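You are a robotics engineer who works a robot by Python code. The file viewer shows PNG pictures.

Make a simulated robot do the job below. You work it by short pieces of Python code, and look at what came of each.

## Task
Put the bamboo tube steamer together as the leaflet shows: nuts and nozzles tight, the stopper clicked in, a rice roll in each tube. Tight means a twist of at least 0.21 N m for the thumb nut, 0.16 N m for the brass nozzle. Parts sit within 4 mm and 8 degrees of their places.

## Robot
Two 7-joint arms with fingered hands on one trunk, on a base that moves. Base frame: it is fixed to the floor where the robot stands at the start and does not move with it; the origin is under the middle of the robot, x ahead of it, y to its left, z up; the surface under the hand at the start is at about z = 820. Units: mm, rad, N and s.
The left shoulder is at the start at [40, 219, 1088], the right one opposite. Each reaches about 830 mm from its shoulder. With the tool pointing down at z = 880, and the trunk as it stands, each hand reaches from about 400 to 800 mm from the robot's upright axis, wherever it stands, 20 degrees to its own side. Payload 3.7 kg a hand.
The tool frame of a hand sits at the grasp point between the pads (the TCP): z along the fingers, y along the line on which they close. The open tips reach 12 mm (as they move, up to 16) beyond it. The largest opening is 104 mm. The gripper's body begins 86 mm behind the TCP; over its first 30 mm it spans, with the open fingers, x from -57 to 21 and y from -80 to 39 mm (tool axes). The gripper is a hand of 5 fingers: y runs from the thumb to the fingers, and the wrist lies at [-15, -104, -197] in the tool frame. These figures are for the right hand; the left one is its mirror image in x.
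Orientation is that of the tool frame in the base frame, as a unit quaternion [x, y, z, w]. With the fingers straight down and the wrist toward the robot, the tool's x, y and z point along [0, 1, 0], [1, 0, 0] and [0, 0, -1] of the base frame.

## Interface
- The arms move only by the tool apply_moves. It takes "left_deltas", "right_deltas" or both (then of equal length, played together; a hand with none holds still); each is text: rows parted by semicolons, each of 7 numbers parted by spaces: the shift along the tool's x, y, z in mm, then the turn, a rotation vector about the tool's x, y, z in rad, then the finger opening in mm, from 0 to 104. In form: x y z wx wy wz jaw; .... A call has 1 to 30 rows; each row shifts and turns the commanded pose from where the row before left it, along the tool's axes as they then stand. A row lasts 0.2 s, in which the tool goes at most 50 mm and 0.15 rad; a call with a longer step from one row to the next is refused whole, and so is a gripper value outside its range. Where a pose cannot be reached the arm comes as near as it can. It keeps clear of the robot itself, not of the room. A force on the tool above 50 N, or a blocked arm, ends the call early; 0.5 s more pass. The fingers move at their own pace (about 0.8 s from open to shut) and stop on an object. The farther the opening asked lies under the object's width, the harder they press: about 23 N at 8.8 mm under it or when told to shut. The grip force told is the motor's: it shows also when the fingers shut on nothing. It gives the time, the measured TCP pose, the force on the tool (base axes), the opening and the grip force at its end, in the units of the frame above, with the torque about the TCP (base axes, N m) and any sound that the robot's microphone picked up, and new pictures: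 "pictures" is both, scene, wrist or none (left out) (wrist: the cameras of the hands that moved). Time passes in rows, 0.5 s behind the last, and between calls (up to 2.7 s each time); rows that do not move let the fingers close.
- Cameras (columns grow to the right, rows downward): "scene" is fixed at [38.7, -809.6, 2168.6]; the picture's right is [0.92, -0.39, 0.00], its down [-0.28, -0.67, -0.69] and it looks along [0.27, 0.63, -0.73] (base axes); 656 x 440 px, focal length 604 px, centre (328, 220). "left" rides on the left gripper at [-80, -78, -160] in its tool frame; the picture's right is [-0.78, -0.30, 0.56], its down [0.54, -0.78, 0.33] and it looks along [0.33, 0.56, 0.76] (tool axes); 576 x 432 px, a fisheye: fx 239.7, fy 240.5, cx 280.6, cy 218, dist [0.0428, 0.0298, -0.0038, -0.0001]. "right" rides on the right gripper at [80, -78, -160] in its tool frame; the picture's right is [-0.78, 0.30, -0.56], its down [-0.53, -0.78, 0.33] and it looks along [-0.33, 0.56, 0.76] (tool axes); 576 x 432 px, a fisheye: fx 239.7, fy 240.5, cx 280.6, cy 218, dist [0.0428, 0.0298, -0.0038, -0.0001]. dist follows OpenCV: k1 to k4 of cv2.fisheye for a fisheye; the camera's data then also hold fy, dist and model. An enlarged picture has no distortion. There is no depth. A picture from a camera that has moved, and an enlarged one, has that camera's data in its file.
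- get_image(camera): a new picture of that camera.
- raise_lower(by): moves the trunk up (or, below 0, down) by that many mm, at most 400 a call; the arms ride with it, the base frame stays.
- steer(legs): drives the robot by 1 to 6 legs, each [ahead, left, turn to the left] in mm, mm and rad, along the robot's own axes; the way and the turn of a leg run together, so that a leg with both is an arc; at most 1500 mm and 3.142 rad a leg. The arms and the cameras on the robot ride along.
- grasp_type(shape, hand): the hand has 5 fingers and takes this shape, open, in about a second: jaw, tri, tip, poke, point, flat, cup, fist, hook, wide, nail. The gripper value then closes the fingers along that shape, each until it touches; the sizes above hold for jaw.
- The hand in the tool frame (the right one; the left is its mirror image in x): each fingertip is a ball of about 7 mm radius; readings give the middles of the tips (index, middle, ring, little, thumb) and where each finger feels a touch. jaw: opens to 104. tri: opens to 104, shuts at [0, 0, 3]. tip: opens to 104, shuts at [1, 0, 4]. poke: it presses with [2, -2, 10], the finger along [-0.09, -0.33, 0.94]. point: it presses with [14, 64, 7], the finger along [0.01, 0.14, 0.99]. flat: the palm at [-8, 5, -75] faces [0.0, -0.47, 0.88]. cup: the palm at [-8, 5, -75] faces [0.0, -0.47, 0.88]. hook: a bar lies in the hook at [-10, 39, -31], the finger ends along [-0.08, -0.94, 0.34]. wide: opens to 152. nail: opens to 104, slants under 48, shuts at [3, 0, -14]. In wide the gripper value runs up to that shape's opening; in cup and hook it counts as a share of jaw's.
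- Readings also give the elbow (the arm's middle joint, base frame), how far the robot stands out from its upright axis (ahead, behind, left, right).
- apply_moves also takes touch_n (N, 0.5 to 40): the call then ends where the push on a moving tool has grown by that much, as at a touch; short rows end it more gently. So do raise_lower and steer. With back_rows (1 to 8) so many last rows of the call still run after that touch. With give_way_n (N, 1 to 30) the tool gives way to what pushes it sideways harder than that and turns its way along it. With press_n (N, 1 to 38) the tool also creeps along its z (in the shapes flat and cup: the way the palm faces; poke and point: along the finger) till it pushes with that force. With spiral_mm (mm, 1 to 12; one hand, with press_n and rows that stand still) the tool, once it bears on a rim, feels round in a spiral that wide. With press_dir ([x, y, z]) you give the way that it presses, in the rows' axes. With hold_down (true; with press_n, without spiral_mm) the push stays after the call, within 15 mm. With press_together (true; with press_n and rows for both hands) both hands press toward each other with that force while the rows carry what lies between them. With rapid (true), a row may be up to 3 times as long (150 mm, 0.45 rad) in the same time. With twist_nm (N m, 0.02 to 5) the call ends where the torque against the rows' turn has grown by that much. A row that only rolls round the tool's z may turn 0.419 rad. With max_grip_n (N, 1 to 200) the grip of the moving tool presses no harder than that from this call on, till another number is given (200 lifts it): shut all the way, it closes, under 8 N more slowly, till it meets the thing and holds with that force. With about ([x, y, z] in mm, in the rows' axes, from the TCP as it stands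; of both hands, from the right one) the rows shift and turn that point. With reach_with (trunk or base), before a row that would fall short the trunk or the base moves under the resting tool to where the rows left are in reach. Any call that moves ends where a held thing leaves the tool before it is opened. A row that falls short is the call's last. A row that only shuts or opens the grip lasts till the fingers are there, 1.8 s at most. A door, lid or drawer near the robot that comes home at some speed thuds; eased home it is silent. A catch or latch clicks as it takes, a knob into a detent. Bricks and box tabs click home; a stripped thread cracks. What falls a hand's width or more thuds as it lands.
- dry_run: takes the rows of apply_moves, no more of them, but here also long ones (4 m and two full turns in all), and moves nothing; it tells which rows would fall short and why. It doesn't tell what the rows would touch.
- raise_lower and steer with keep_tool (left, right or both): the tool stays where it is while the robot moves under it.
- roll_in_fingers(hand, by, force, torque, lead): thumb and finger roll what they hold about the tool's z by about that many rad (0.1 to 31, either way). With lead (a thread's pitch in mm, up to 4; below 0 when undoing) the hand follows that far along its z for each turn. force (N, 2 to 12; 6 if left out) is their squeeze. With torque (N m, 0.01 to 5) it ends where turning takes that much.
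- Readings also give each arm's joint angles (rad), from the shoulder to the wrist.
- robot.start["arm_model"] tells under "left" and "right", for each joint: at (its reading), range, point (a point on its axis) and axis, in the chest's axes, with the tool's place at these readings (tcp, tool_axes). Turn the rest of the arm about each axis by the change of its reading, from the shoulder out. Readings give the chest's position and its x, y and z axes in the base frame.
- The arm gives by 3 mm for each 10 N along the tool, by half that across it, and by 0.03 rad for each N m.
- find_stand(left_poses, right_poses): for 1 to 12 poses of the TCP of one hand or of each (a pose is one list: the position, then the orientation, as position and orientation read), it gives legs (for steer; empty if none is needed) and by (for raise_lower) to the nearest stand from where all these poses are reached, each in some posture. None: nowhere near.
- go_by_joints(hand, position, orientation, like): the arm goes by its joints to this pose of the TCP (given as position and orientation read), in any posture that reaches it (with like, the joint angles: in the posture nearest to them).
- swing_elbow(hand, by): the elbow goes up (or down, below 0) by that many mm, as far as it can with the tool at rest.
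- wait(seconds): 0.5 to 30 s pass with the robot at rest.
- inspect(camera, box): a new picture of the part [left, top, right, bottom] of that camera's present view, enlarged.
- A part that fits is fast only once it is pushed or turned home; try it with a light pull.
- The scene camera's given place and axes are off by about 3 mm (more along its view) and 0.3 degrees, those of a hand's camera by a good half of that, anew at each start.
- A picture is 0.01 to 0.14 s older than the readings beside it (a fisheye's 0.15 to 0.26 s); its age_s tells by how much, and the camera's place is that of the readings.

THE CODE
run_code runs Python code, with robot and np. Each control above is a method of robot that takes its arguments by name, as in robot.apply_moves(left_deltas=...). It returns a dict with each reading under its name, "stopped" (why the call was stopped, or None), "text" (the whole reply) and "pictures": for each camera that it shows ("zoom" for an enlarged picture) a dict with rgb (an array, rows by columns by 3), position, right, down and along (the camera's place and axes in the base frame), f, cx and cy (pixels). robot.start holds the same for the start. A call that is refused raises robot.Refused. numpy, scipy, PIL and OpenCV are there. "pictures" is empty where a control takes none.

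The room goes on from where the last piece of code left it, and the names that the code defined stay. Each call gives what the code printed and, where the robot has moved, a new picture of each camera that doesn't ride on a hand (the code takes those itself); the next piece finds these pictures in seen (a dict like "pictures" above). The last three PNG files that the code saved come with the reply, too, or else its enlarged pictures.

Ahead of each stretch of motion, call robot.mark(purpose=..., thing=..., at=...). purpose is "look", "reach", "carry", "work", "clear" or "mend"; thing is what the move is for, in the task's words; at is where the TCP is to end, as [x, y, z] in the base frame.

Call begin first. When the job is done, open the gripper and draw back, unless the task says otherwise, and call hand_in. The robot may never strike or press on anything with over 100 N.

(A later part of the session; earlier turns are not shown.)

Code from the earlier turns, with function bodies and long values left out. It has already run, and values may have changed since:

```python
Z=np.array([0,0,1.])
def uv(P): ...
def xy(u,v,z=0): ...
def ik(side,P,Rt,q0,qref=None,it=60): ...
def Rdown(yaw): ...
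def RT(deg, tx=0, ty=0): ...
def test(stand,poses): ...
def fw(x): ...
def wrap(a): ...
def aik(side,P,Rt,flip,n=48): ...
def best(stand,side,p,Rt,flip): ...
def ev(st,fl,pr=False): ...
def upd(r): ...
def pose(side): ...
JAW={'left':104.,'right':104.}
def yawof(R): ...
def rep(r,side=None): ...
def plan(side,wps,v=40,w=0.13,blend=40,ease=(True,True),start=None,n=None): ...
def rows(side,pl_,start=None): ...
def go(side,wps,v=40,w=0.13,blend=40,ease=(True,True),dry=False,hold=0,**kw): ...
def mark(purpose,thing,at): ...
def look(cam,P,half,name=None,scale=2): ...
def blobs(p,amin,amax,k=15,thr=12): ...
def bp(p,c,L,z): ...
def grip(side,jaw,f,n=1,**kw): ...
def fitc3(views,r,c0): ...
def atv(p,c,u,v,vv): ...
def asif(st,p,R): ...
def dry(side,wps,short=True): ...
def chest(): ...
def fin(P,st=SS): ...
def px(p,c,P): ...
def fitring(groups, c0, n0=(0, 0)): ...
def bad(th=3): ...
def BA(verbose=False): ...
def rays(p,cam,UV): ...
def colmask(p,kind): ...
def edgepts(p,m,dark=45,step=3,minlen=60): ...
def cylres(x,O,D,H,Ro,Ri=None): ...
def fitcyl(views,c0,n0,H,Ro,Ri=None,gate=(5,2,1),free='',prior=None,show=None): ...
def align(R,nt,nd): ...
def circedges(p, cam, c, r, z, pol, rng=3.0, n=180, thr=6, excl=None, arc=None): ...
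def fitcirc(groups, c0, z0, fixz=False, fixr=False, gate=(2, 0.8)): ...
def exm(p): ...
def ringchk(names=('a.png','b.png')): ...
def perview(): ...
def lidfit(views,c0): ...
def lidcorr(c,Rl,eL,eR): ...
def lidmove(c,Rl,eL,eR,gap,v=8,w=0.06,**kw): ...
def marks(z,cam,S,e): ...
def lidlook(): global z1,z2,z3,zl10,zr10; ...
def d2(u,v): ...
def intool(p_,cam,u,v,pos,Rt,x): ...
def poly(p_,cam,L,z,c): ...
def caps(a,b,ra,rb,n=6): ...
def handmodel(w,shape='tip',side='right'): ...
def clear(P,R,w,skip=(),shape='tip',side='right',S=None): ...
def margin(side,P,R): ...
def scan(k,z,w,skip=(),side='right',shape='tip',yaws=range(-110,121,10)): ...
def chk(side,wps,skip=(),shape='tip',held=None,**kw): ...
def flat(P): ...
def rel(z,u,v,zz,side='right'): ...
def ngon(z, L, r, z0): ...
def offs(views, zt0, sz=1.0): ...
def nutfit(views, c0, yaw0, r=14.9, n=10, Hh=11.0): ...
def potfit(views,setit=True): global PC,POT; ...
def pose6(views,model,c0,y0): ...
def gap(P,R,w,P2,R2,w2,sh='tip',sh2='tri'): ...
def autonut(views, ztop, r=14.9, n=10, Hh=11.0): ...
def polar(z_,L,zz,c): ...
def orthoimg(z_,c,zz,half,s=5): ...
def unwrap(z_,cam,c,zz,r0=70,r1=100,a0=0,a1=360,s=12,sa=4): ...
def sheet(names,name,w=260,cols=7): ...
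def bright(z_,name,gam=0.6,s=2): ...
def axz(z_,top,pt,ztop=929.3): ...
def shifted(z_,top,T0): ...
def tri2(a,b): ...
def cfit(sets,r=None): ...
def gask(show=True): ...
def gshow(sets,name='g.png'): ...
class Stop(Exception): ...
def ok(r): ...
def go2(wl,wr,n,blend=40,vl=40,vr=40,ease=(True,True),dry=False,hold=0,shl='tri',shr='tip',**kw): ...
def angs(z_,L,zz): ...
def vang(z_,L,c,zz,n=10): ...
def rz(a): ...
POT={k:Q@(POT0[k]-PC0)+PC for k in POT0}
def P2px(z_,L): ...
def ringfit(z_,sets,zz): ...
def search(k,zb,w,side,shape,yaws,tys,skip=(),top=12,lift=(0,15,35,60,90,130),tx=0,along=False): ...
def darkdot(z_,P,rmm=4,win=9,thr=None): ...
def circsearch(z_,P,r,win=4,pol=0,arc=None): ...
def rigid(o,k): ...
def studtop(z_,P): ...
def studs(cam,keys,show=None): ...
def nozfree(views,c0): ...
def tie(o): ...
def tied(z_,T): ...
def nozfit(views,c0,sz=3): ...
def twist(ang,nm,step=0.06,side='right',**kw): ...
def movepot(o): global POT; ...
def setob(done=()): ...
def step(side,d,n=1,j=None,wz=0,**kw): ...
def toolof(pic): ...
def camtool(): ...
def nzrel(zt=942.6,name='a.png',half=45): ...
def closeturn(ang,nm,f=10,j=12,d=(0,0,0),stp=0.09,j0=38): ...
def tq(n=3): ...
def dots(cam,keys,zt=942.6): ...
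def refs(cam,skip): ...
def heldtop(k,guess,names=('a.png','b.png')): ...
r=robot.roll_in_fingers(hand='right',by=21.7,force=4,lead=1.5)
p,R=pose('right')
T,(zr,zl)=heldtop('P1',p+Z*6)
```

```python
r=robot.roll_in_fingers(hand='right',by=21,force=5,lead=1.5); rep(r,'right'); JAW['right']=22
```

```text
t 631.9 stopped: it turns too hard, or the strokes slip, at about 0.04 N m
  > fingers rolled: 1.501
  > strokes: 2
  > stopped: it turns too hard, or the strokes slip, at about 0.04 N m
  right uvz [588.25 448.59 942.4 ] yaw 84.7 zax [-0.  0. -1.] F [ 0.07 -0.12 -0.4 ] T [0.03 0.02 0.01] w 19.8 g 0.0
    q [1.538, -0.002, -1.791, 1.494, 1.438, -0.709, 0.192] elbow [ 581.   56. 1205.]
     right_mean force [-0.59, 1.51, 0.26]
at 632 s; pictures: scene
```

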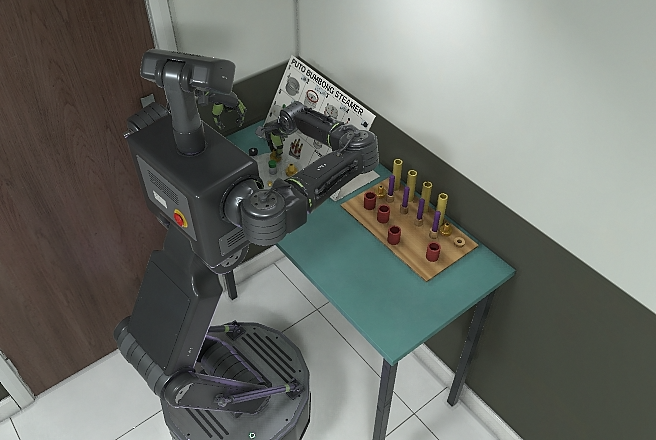

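```python
p,R=pose('right')
T,(zr,zl)=heldtop('P1',p+Z*6); print(uv(T-POT['P1']))
_,t=nzrel(zt=T[2],name=None)
```

```text
right P3 [507.62 365.2  918.6 ] d [-1.85  0.8   0.  ] r 4.85 e 0.03
   right P4 [505.28 447.88 918.6 ] d [-1.87  1.05  0.  ] r 4.83 e 0.02
   right dot P2 [589.96 367.49 942.6 ] d [-1.56  0.87  0.  ]
   left P3 [507.99 363.95 918.6 ] d [-1.47 -0.46  0.  ] r 4.81 e 0.04
   left P4 [505.79 446.49 918.6 ] d [-1.36 -0.34  0.  ] r 4.82 e 0.03
   left dot P2 [590.31 366.36 942.6 ] d [-1.2  -0.25  0.  ]
held top [589.56 449.05 946.92] miss [np.float64(0.01), np.float64(0.01)]
[ 0.45  0.03 28.3 ]
   nozzle axis world [587.9  450.07 946.75] tool [-0.39  0.66  3.5 ] camTCP [587.47 449.45 942.06]
at 632 s; pictures: a.png, b.png
```

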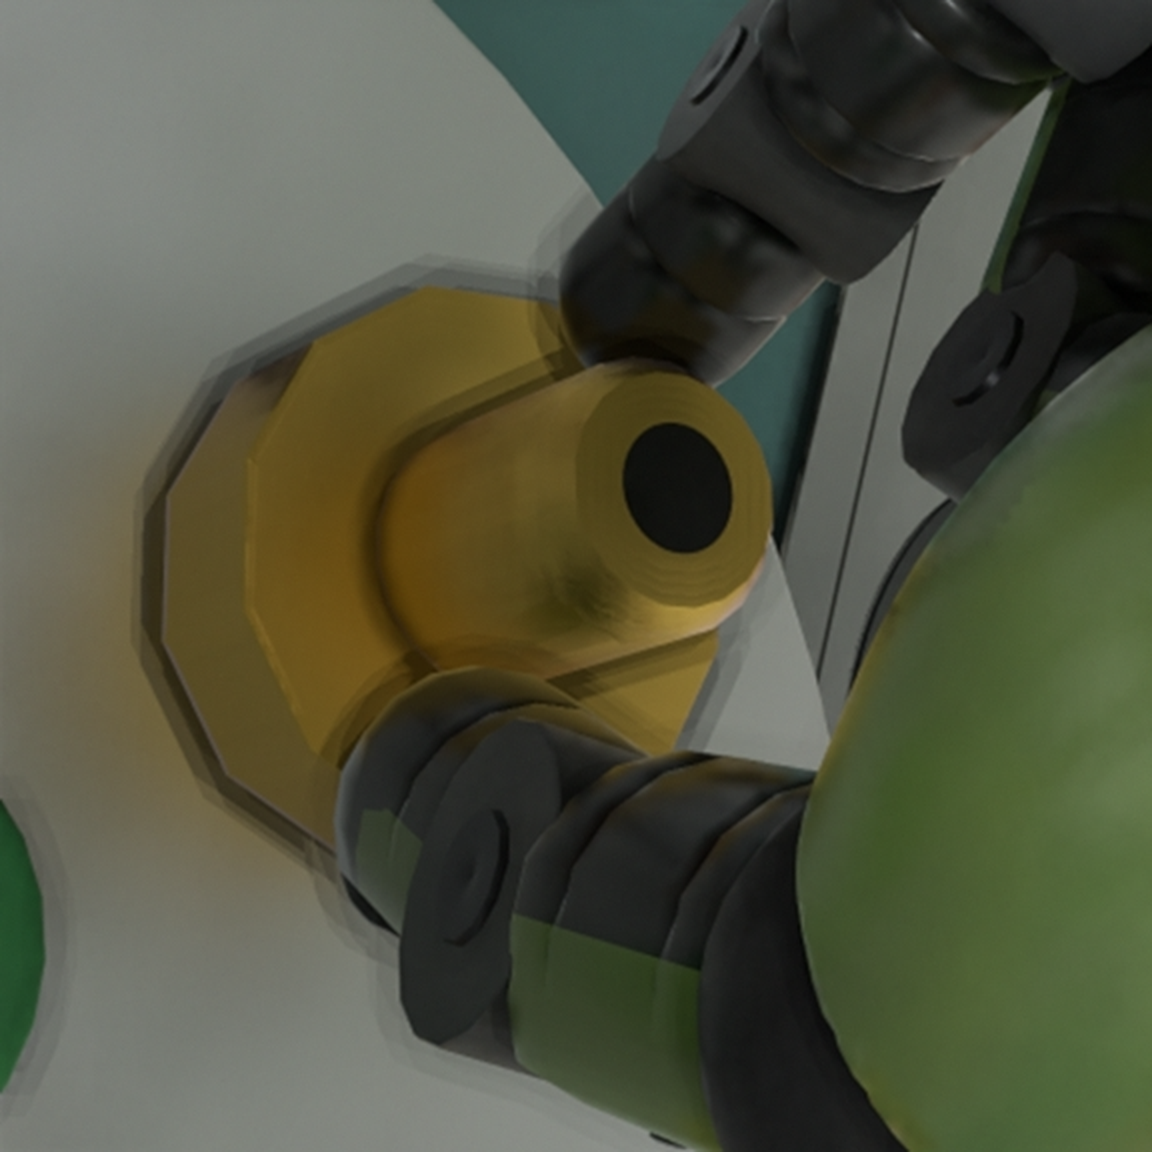

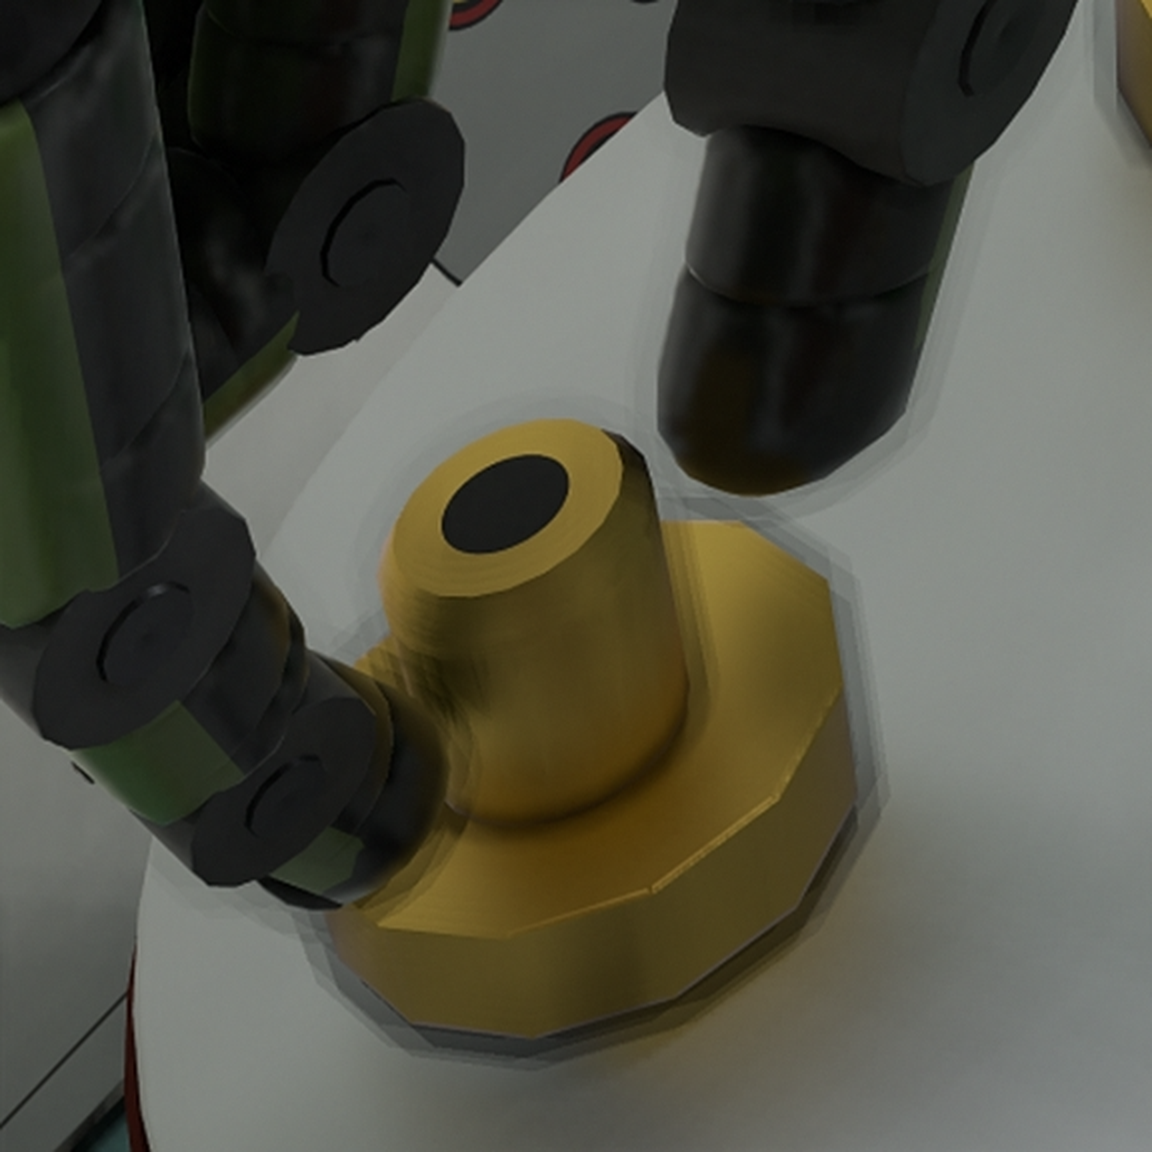

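```python
r=robot.roll_in_fingers(hand='right',by=14.2,force=7,lead=1.75); rep(r,'right'); JAW['right']=22
```

```text
t 639.1 stopped: it turns too hard, or the strokes slip, at about 0.05 N m
  > fingers rolled: 1.466
  > strokes: 2
  > stopped: it turns too hard, or the strokes slip, at about 0.05 N m
  right uvz [588.22 448.5  942.4 ] yaw 84.7 zax [-0.  0. -1.] F [-0.4  -0.31 -0.1 ] T [-0.02  0.01  0.03] w 24.4 g 0.0
    q [1.538, -0.002, -1.791, 1.494, 1.438, -0.709, 0.19] elbow [ 581.   56. 1205.]
     right_mean force [-0.34, 1.48, -0.04]
at 639 s; pictures: scene
```

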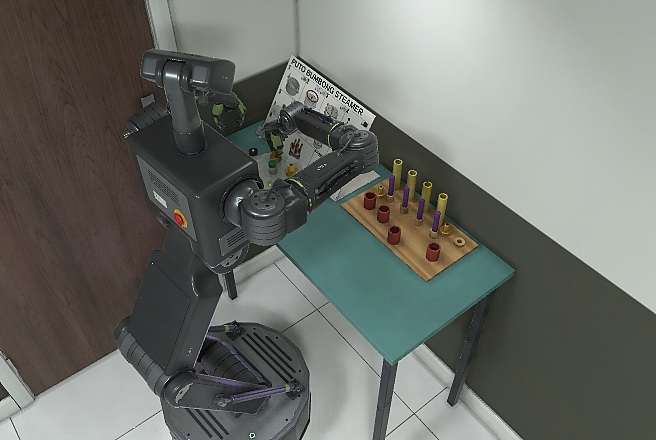

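```python
p,R=pose('right')
T,(zr,zl)=heldtop('P1',p+Z*5); print(uv(T-POT['P1']))
_,t=nzrel(zt=T[2],name=None)
```

```text
right P3 [507.8  365.03 918.6 ] d [-1.67  0.63  0.  ] r 4.85 e 0.02
   right P4 [505.5  447.72 918.6 ] d [-1.65  0.89  0.  ] r 4.83 e 0.02
   right dot P2 [590.15 367.27 942.6 ] d [-1.37  0.65  0.  ]
   left P3 [508.14 363.67 918.6 ] d [-1.32 -0.73  0.  ] r 4.81 e 0.04
   left P4 [505.93 446.25 918.6 ] d [-1.22 -0.58  0.  ] r 4.82 e 0.03
   left dot P2 [590.45 366.12 942.6 ] d [-1.07 -0.5   0.  ]
held top [589.53 449.09 946.57] miss [np.float64(0.01), np.float64(0.01)]
[ 0.42  0.07 27.95]
   nozzle axis world [588.08 449.88 946.39] tool [-0.52  0.6   3.5 ] camTCP [587.52 449.33 942.05]
at 639 s; pictures: a.png, b.png
```

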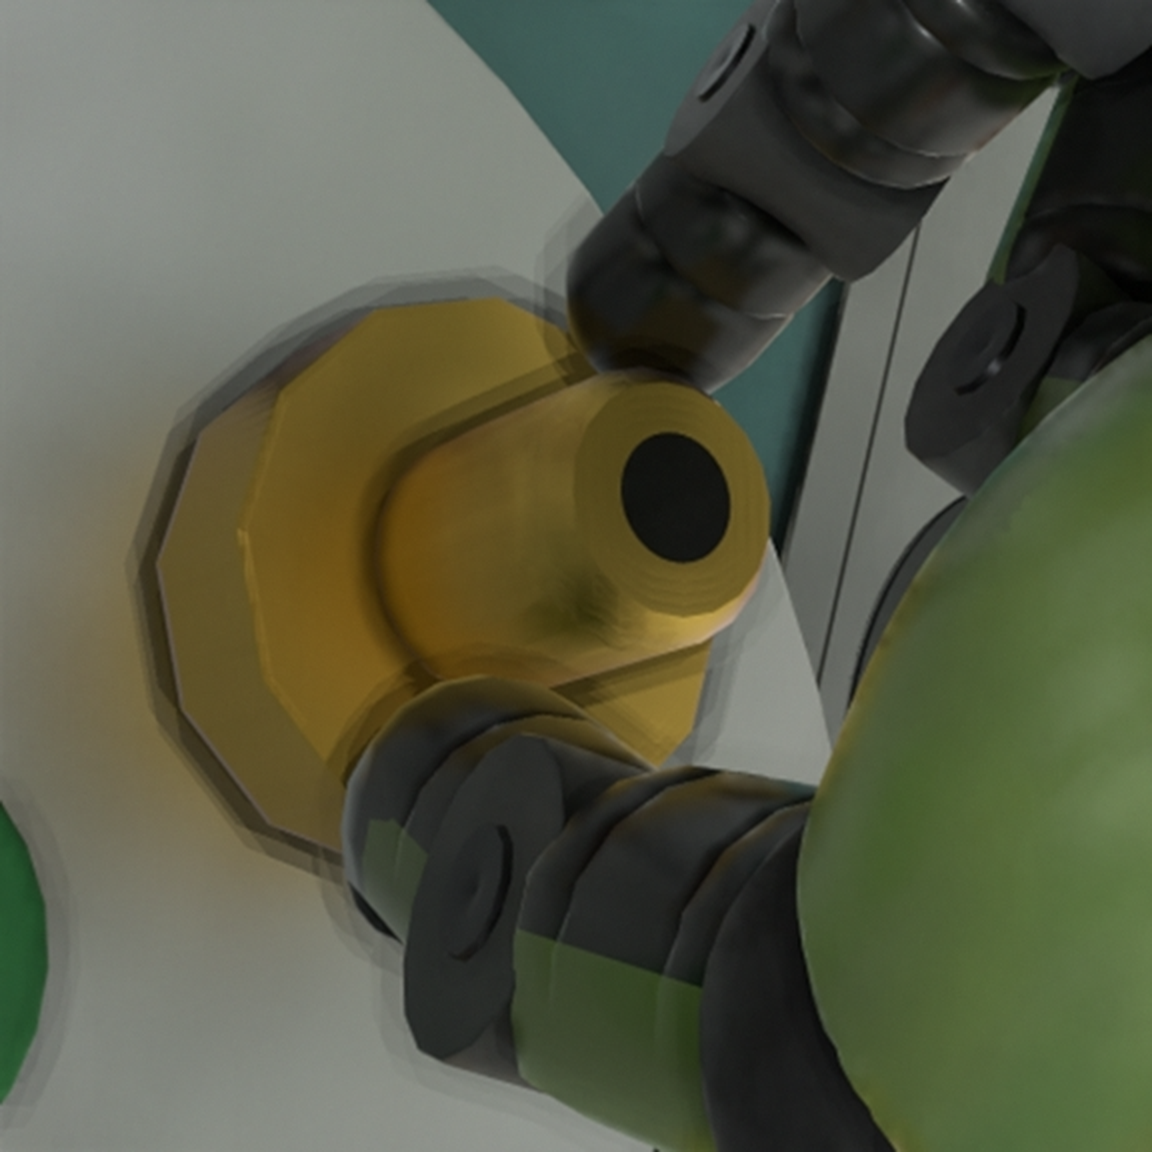

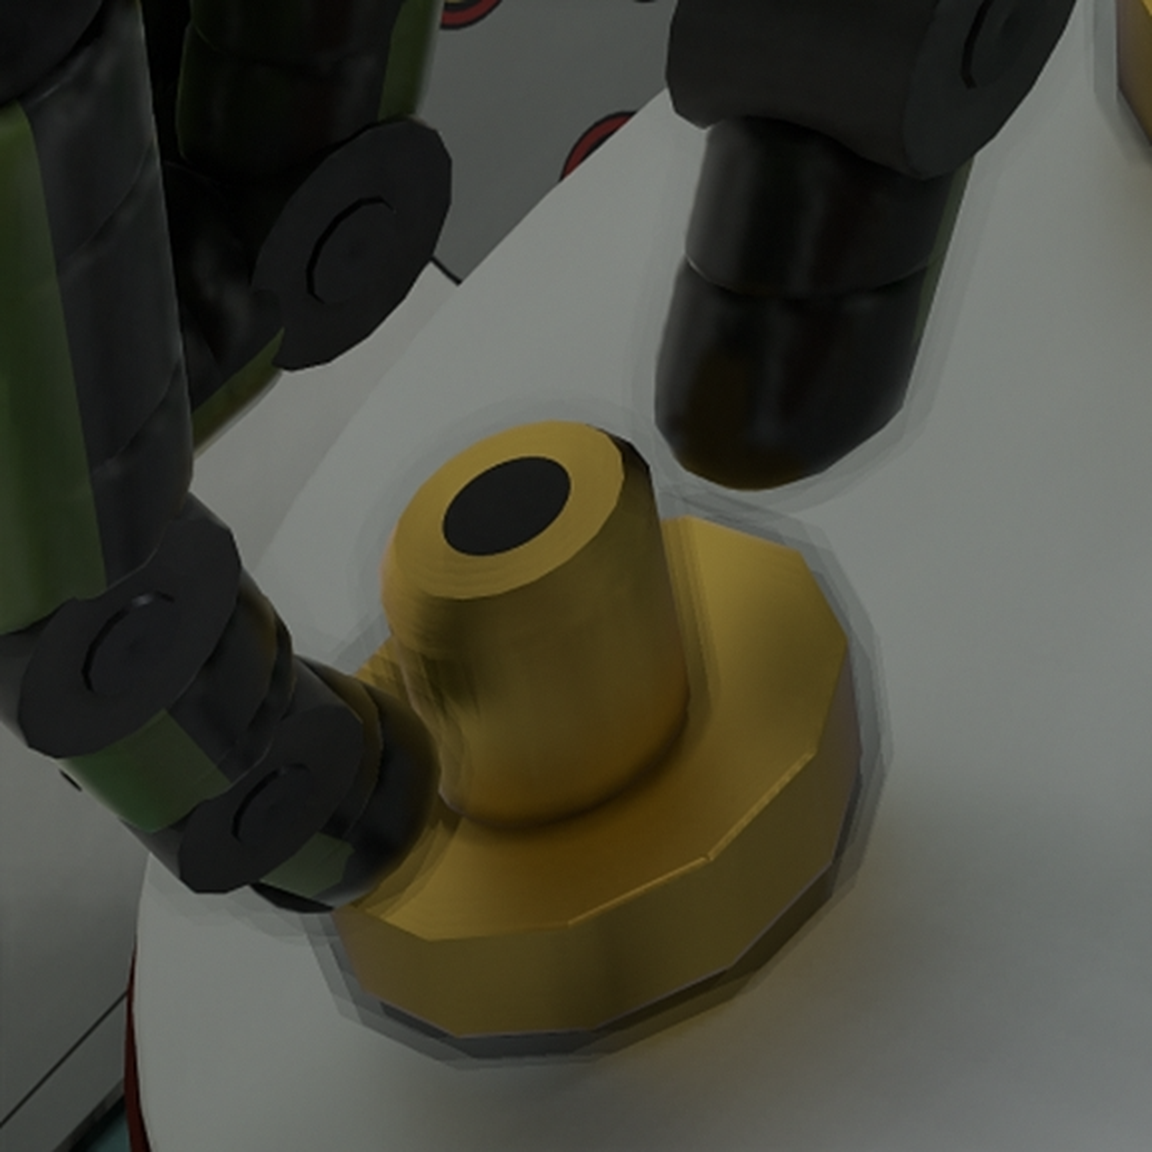

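```python
r=robot.apply_moves(right_deltas='0 0.4 0 0 0 0 8;0 0 0 0 0 0 8',max_grip_n=4); JAW['right']=8; rep(r,'right'); print(r['right_fingertips'])
r=robot.roll_in_fingers(hand='right',by=13,force=4,lead=2.0); rep(r,'right'); JAW['right']=22
```

```text
t 640.6 stopped: None
  > right joints allow a turn about the tool's z of: [1.745, -1.222]
  right uvz [588.45 448.95 942.6 ] yaw 84.7 zax [-0.  0. -1.] F [-0.49 -0.28  0.7 ] T [-0.01 -0.03  0.02] w 10.8 g 3.8
    q [1.536, -0.003, -1.789, 1.491, 1.44, -0.709, 0.188] elbow [ 582.   56. 1204.]
     right_touch [[0.2, 8.2, 3.8], None, None, None, [0.2, -9.1, 3.3]]
[[0.5, 13.2, 3.7], [-8.7, -2.9, -53.0], [-24.6, -7.7, -61.8], [-36.7, -7.1, -66.7], [-0.1, -14.1, 3.4]]
t 645.6 stopped: it turns too hard, or the strokes slip, at about 0.04 N m
  > fingers rolled: 1.449
  > strokes: 2
  > stopped: it turns too hard, or the strokes slip, at about 0.04 N m
  right uvz [587.63 448.24 941.  ] yaw 84.7 zax [-0.  0. -1.] F [-0.22 -0.04  0.4 ] T [-0.01 -0.01 -0.04] w 19.2 g 0.1
    q [1.536, -0.003, -1.791, 1.491, 1.438, -0.709, 0.19] elbow [ 583.   55. 1204.]
at 646 s; pictures: scene
```

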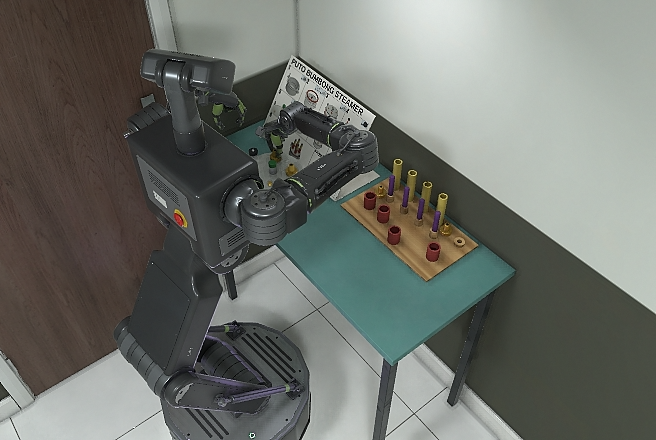

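```python
p,R=pose('right')
T,(zr,zl)=heldtop('P1',p+Z*4); print(uv(T-POT['P1']))
_,t=nzrel(zt=T[2],name=None)
```

```text
right P3 [508.74 364.47 918.6 ] d [-0.73  0.06  0.  ] r 4.87 e 0.03
   right P4 [506.52 447.39 918.6 ] d [-0.64  0.56  0.  ] r 4.85 e 0.02
   right dot P2 [591.4  366.64 942.6 ] d [-0.12  0.02  0.  ]
   left P3 [508.16 363.63 918.6 ] d [-1.3  -0.77  0.  ] r 4.82 e 0.04
   left P4 [505.98 446.18 918.6 ] d [-1.18 -0.64  0.  ] r 4.82 e 0.03
   left dot P2 [590.51 366.03 942.6 ] d [-1.   -0.58  0.  ]
held top [589.51 449.18 946.45] miss [np.float64(0.08), np.float64(0.08)]
[ 0.41  0.16 27.83]
   nozzle axis world [588.92 449.2  946.91] tool [-0.47 -0.27  3.5 ] camTCP [588.49 449.52 941.93]
at 646 s; pictures: a.png, b.png
```

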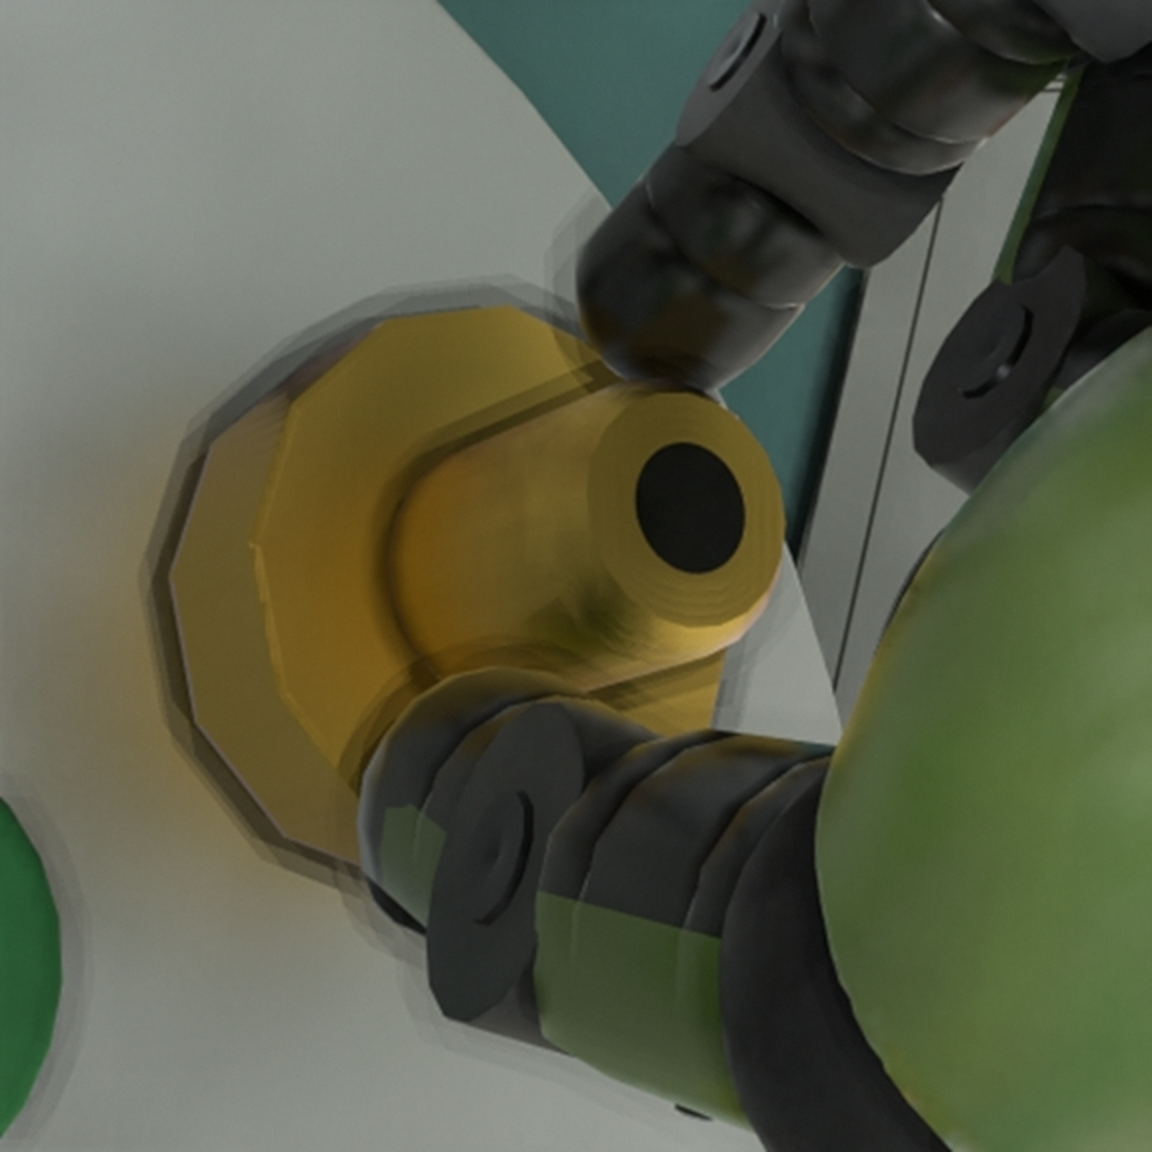

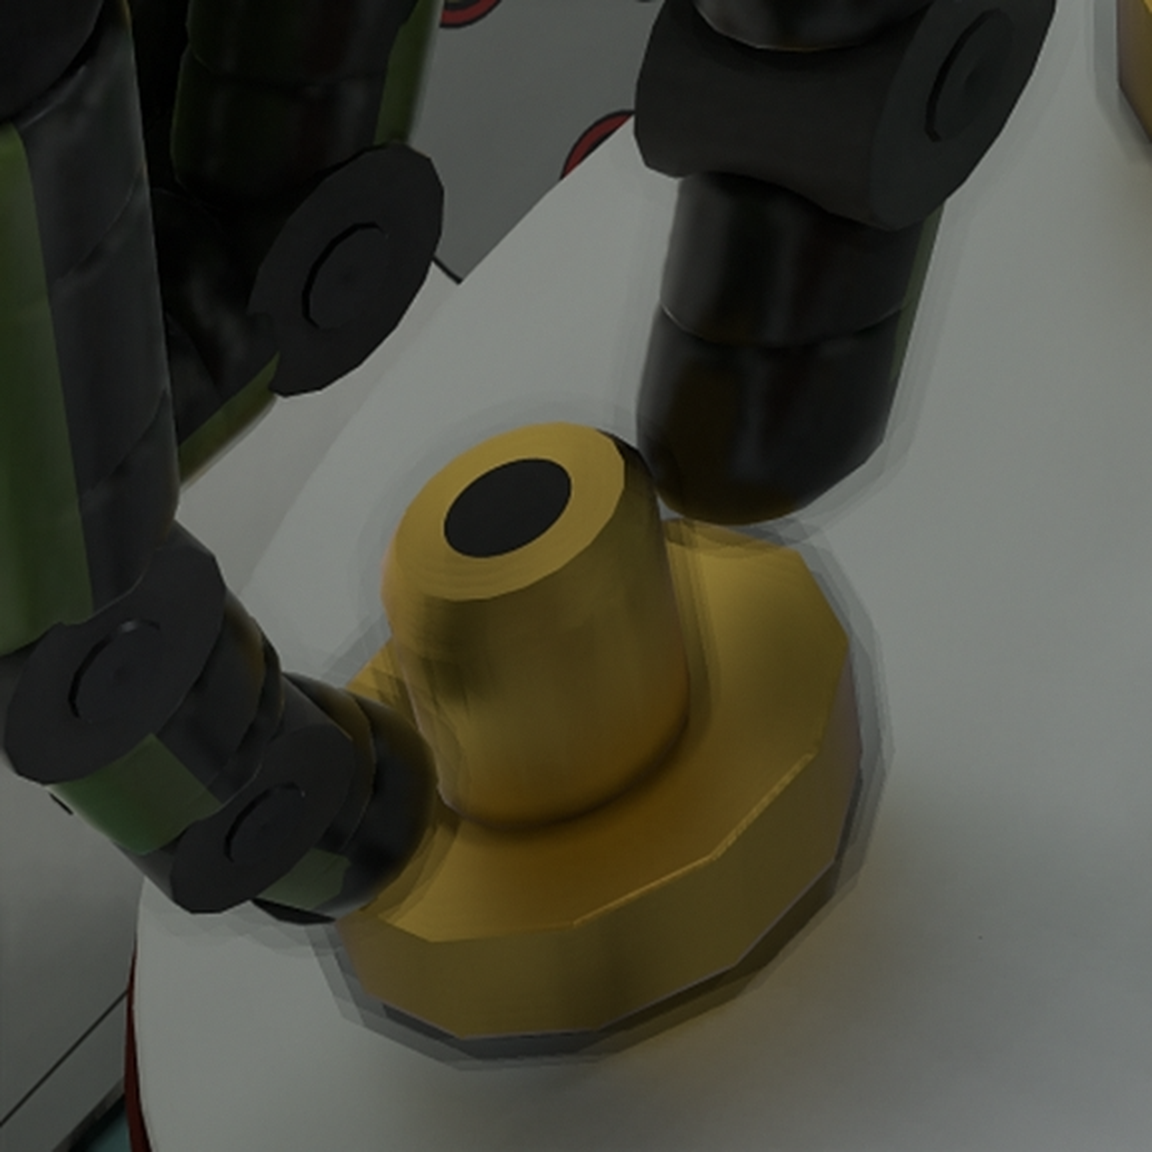

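```python
vr=(tied(zr,tie(refs('right','P1'))),tuple(darkdot(zr,T)),[(512,307),(385,322),(290,403),(252,545),(283,693)],[(209,444),(170,577),(196,722),(284,837)])
vl=(tied(zl,tie(refs('left','P1'))),tuple(darkdot(zl,T)),[(433,941),(574,925),(713,858),(813,753),(849,639),(799,550)],[(463,1038),(598,1028),(733,967),(832,863)])
t,n,b=nozfit([vr,vl],T)
for v_ in (vr,vl): nozfit([v_],T)
print(uv(b-POT['P1']))
c=look('scene',POT['P1']+Z*5,45,'c.png')
```

```text
right P3 [508.73 364.46 918.6 ] d [-0.73  0.06  0.  ] r 4.87 e 0.03
   right P4 [506.51 447.39 918.6 ] d [-0.64  0.56  0.  ] r 4.85 e 0.02
   right dot P2 [591.4  366.64 942.6 ] d [-0.12  0.02  0.  ]
   left P3 [508.17 363.63 918.6 ] d [-1.29 -0.77  0.  ] r 4.82 e 0.03
   left P4 [505.98 446.18 918.6 ] d [-1.18 -0.64  0.  ] r 4.82 e 0.03
   left dot P2 [590.51 366.03 942.6 ] d [-1.01 -0.58  0.  ]
  nozzle top [589.48 449.22 946.63] n [-0.  0.  1.] bottom [589.51 449.2  911.93] rms 0.37
  nozzle top [589.97 449.54 945.86] n [ 0.01 -0.    1.  ] bottom [589.69 449.55 911.16] rms 0.33
  nozzle top [589.71 449.02 946.18] n [-0.  0.  1.] bottom [589.76 448.86 911.48] rms 0.28
[ 0.4   0.19 -6.69]
at 646 s; pictures: c.png
```

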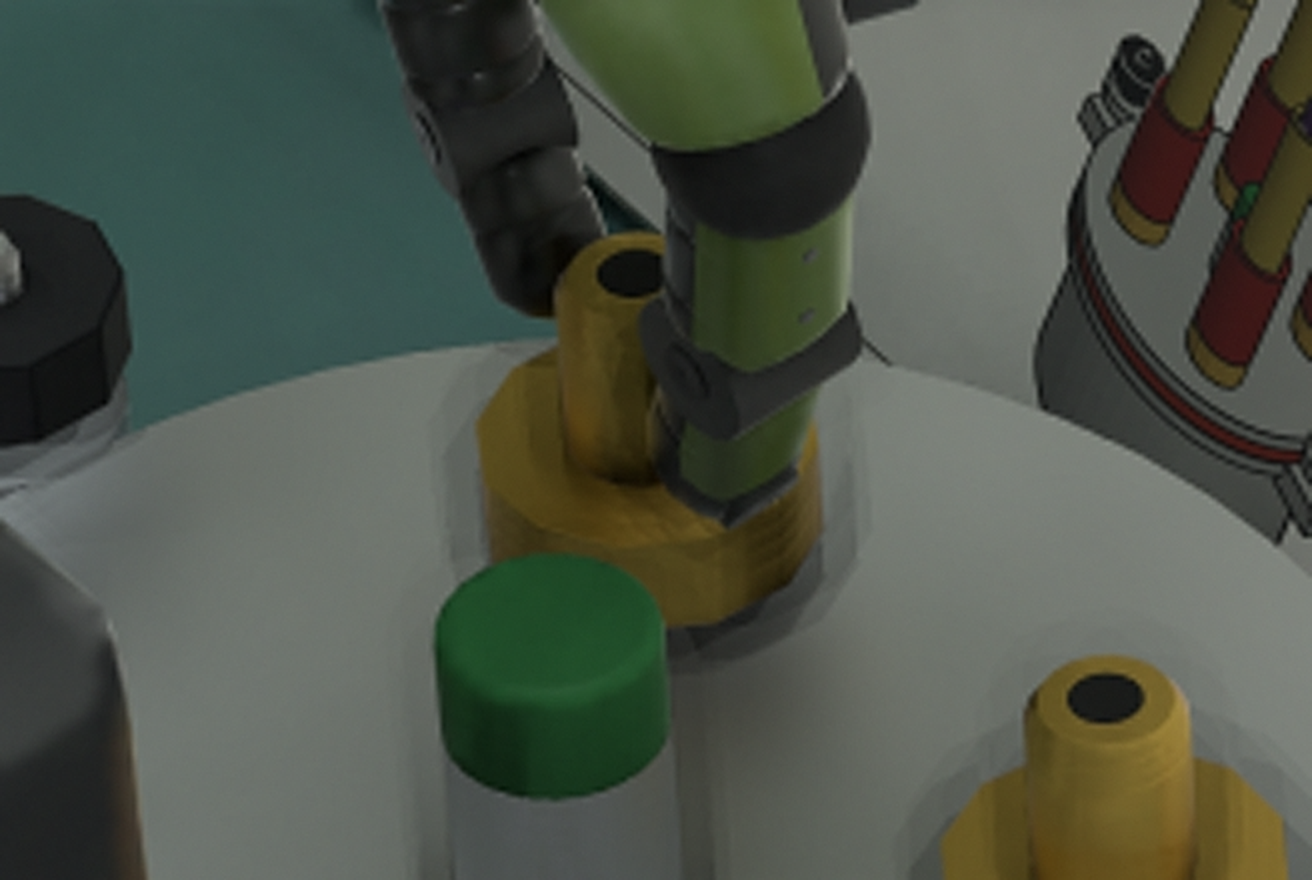

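```python
r=robot.roll_in_fingers(hand='right',by=12.5,force=9,lead=1.75); rep(r,'right'); JAW['right']=22
```

```text
t 685.5 stopped: None
  > fingers rolled: 12.462
  > strokes: 19
  right uvz [588.68 450.55 936.8 ] yaw 84.7 zax [-0.  0. -1.] F [ 0.75 -1.04  1.1 ] T [ 0.01 -0.03  0.  ] w 17.7 g 0.0
    q [1.529, -0.007, -1.794, 1.485, 1.431, -0.703, 0.19] elbow [ 581.   54. 1205.]
     right_mean force [0.28, -0.13, 0.08]
at 685 s; pictures: scene
```

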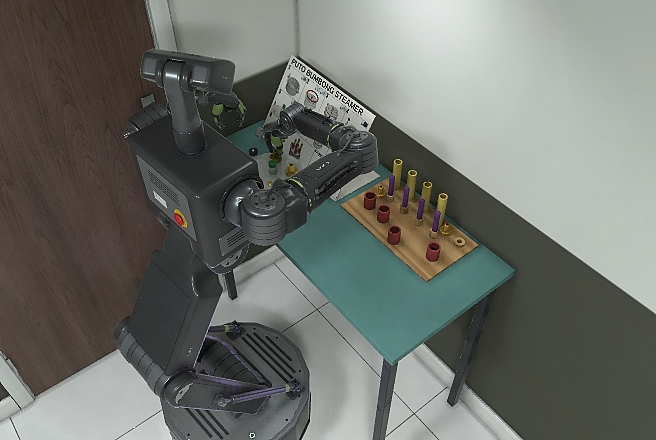

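```python
p,R=pose('right')
T,(zr,zl)=heldtop('P1',p+Z*4); print(uv(T-POT['P1']))
_,t=nzrel(zt=T[2],name=None)
```

```text
right P3 [508.82 363.34 918.6 ] d [-0.64 -1.06  0.  ] r 4.86 e 0.03
   right P4 [506.51 445.84 918.6 ] d [-0.64 -0.99  0.  ] r 4.82 e 0.03
   right dot P2 [591.01 365.64 942.6 ] d [-0.51 -0.98  0.  ]
   left P3 [508.21 363.67 918.6 ] d [-1.25 -0.73  0.  ] r 4.82 e 0.03
   left P4 [506.03 446.21 918.6 ] d [-1.12 -0.61  0.  ] r 4.82 e 0.03
   left dot P2 [590.48 366.08 942.6 ] d [-1.04 -0.54  0.  ]
held top [589.51 449.   943.25] miss [np.float64(0.1), np.float64(0.1)]
[ 0.4  -0.02 24.64]
   nozzle axis world [588.6  447.87 943.53] tool [-0.39 -1.    3.5 ] camTCP [588.31 448.91 937.36]
at 685 s; pictures: a.png, b.png
```

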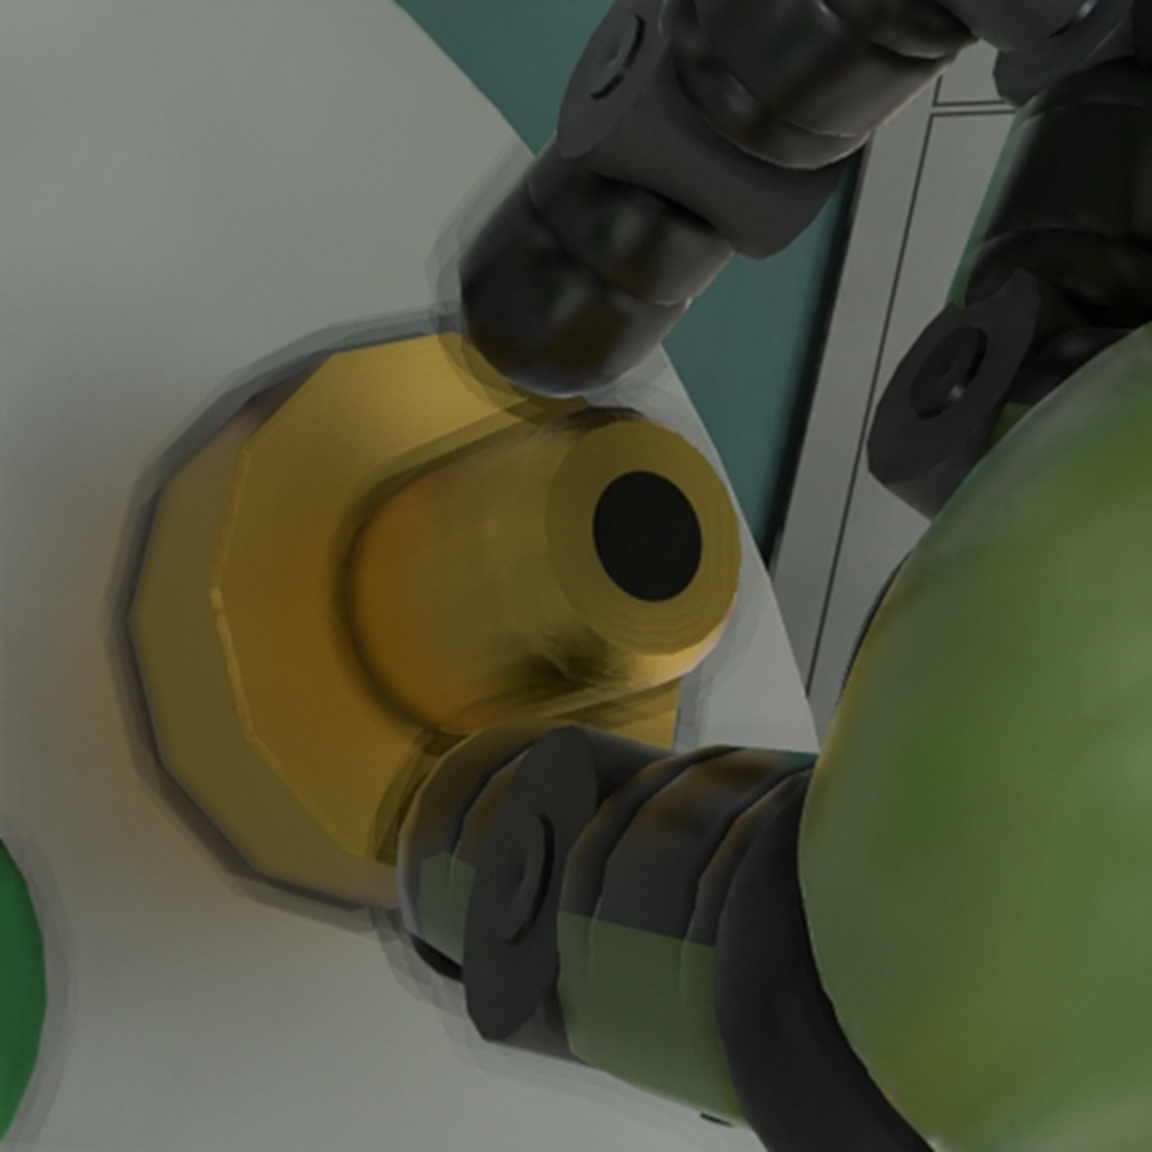

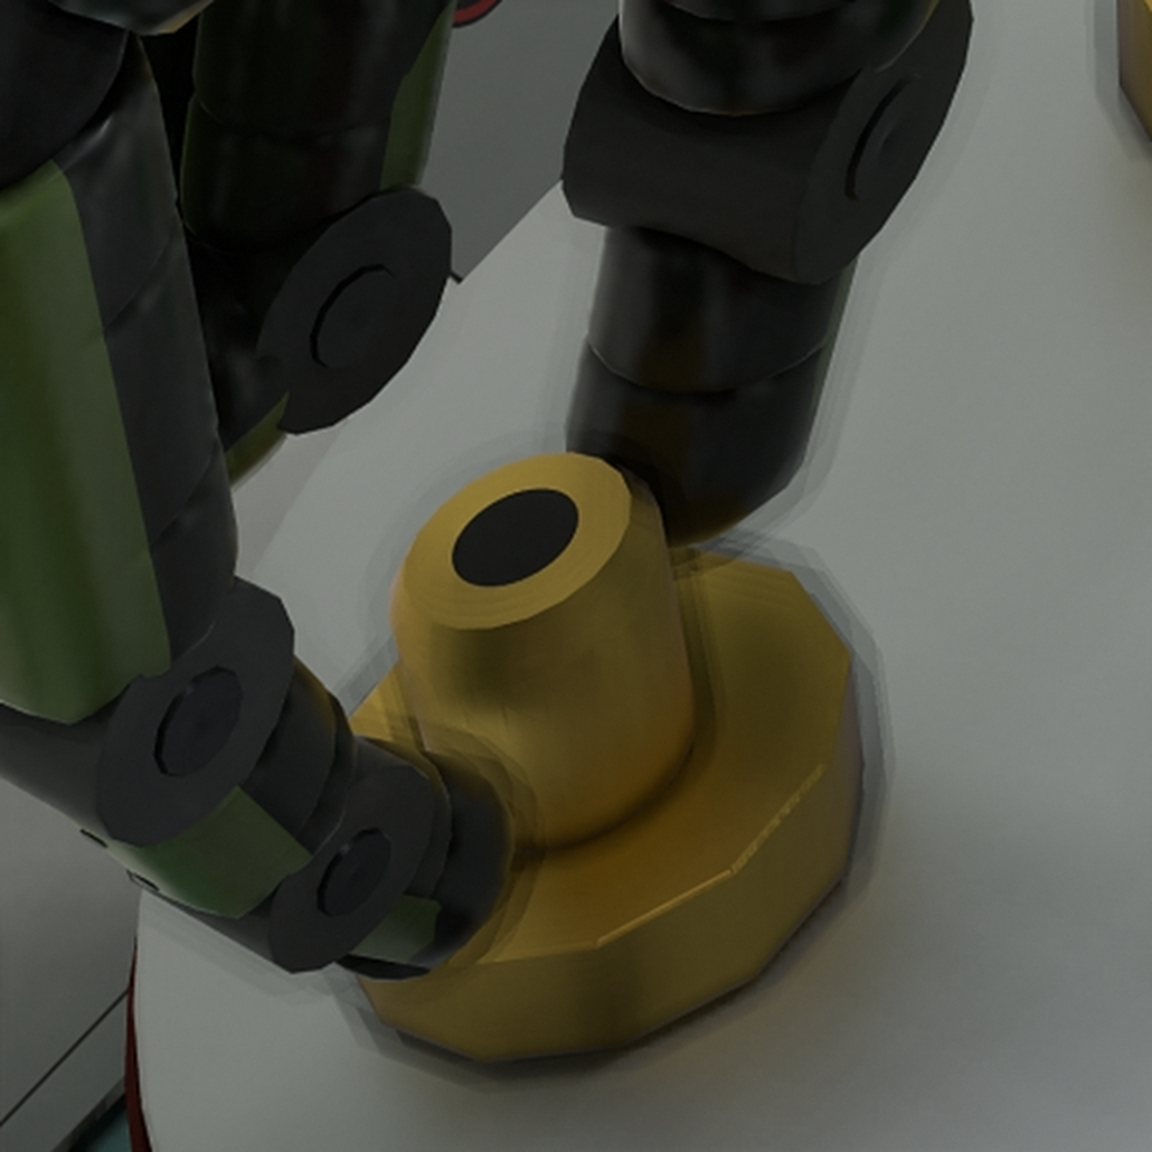

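```python
r=robot.roll_in_fingers(hand='right',by=1.4,force=9,lead=1.75); rep(r,'right'); JAW['right']=22
```

```text
t 696.3 stopped: None
  > fingers rolled: 1.361
  > strokes: 4
  right uvz [588.61 450.67 936.8 ] yaw 84.7 zax [-0.  0. -1.] F [-0.11 -0.39  0.2 ] T [ 0.04 -0.02  0.  ] w 16.3 g 0.0
    q [1.529, -0.007, -1.794, 1.487, 1.433, -0.703, 0.19] elbow [ 581.   54. 1205.]
     right_mean force [0.43, -1.91, -0.02]
at 696 s; pictures: scene
```

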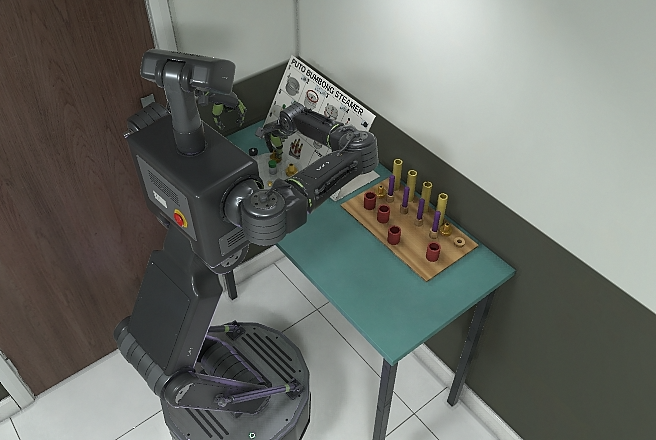

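```python
p,R=pose('right')
T,(zr,zl)=heldtop('P1',p+Z*5); print(uv(T-POT['P1']))
_,t=nzrel(zt=T[2],name=None)
```

```text
right P3 [509.2  363.27 918.6 ] d [-0.26 -1.13  0.  ] r 4.85 e 0.03
   right P4 [506.91 445.76 918.6 ] d [-0.25 -1.06  0.  ] r 4.82 e 0.03
   right dot P2 [591.39 365.56 942.6 ] d [-0.12 -1.06  0.  ]
   left P3 [508.41 363.58 918.6 ] d [-1.05 -0.82  0.  ] r 4.81 e 0.04
   left P4 [506.21 446.14 918.6 ] d [-0.94 -0.69  0.  ] r 4.81 e 0.03
   left dot P2 [590.69 366.01 942.6 ] d [-0.83 -0.61  0.  ]
held top [589.52 449.   942.97] miss [np.float64(0.11), np.float64(0.11)]
[ 0.41 -0.01 24.35]
   nozzle axis world [589.02 447.77 943.3 ] tool [-0.84 -1.1   3.5 ] camTCP [588.3  448.94 937.47]
at 696 s; pictures: a.png, b.png
```

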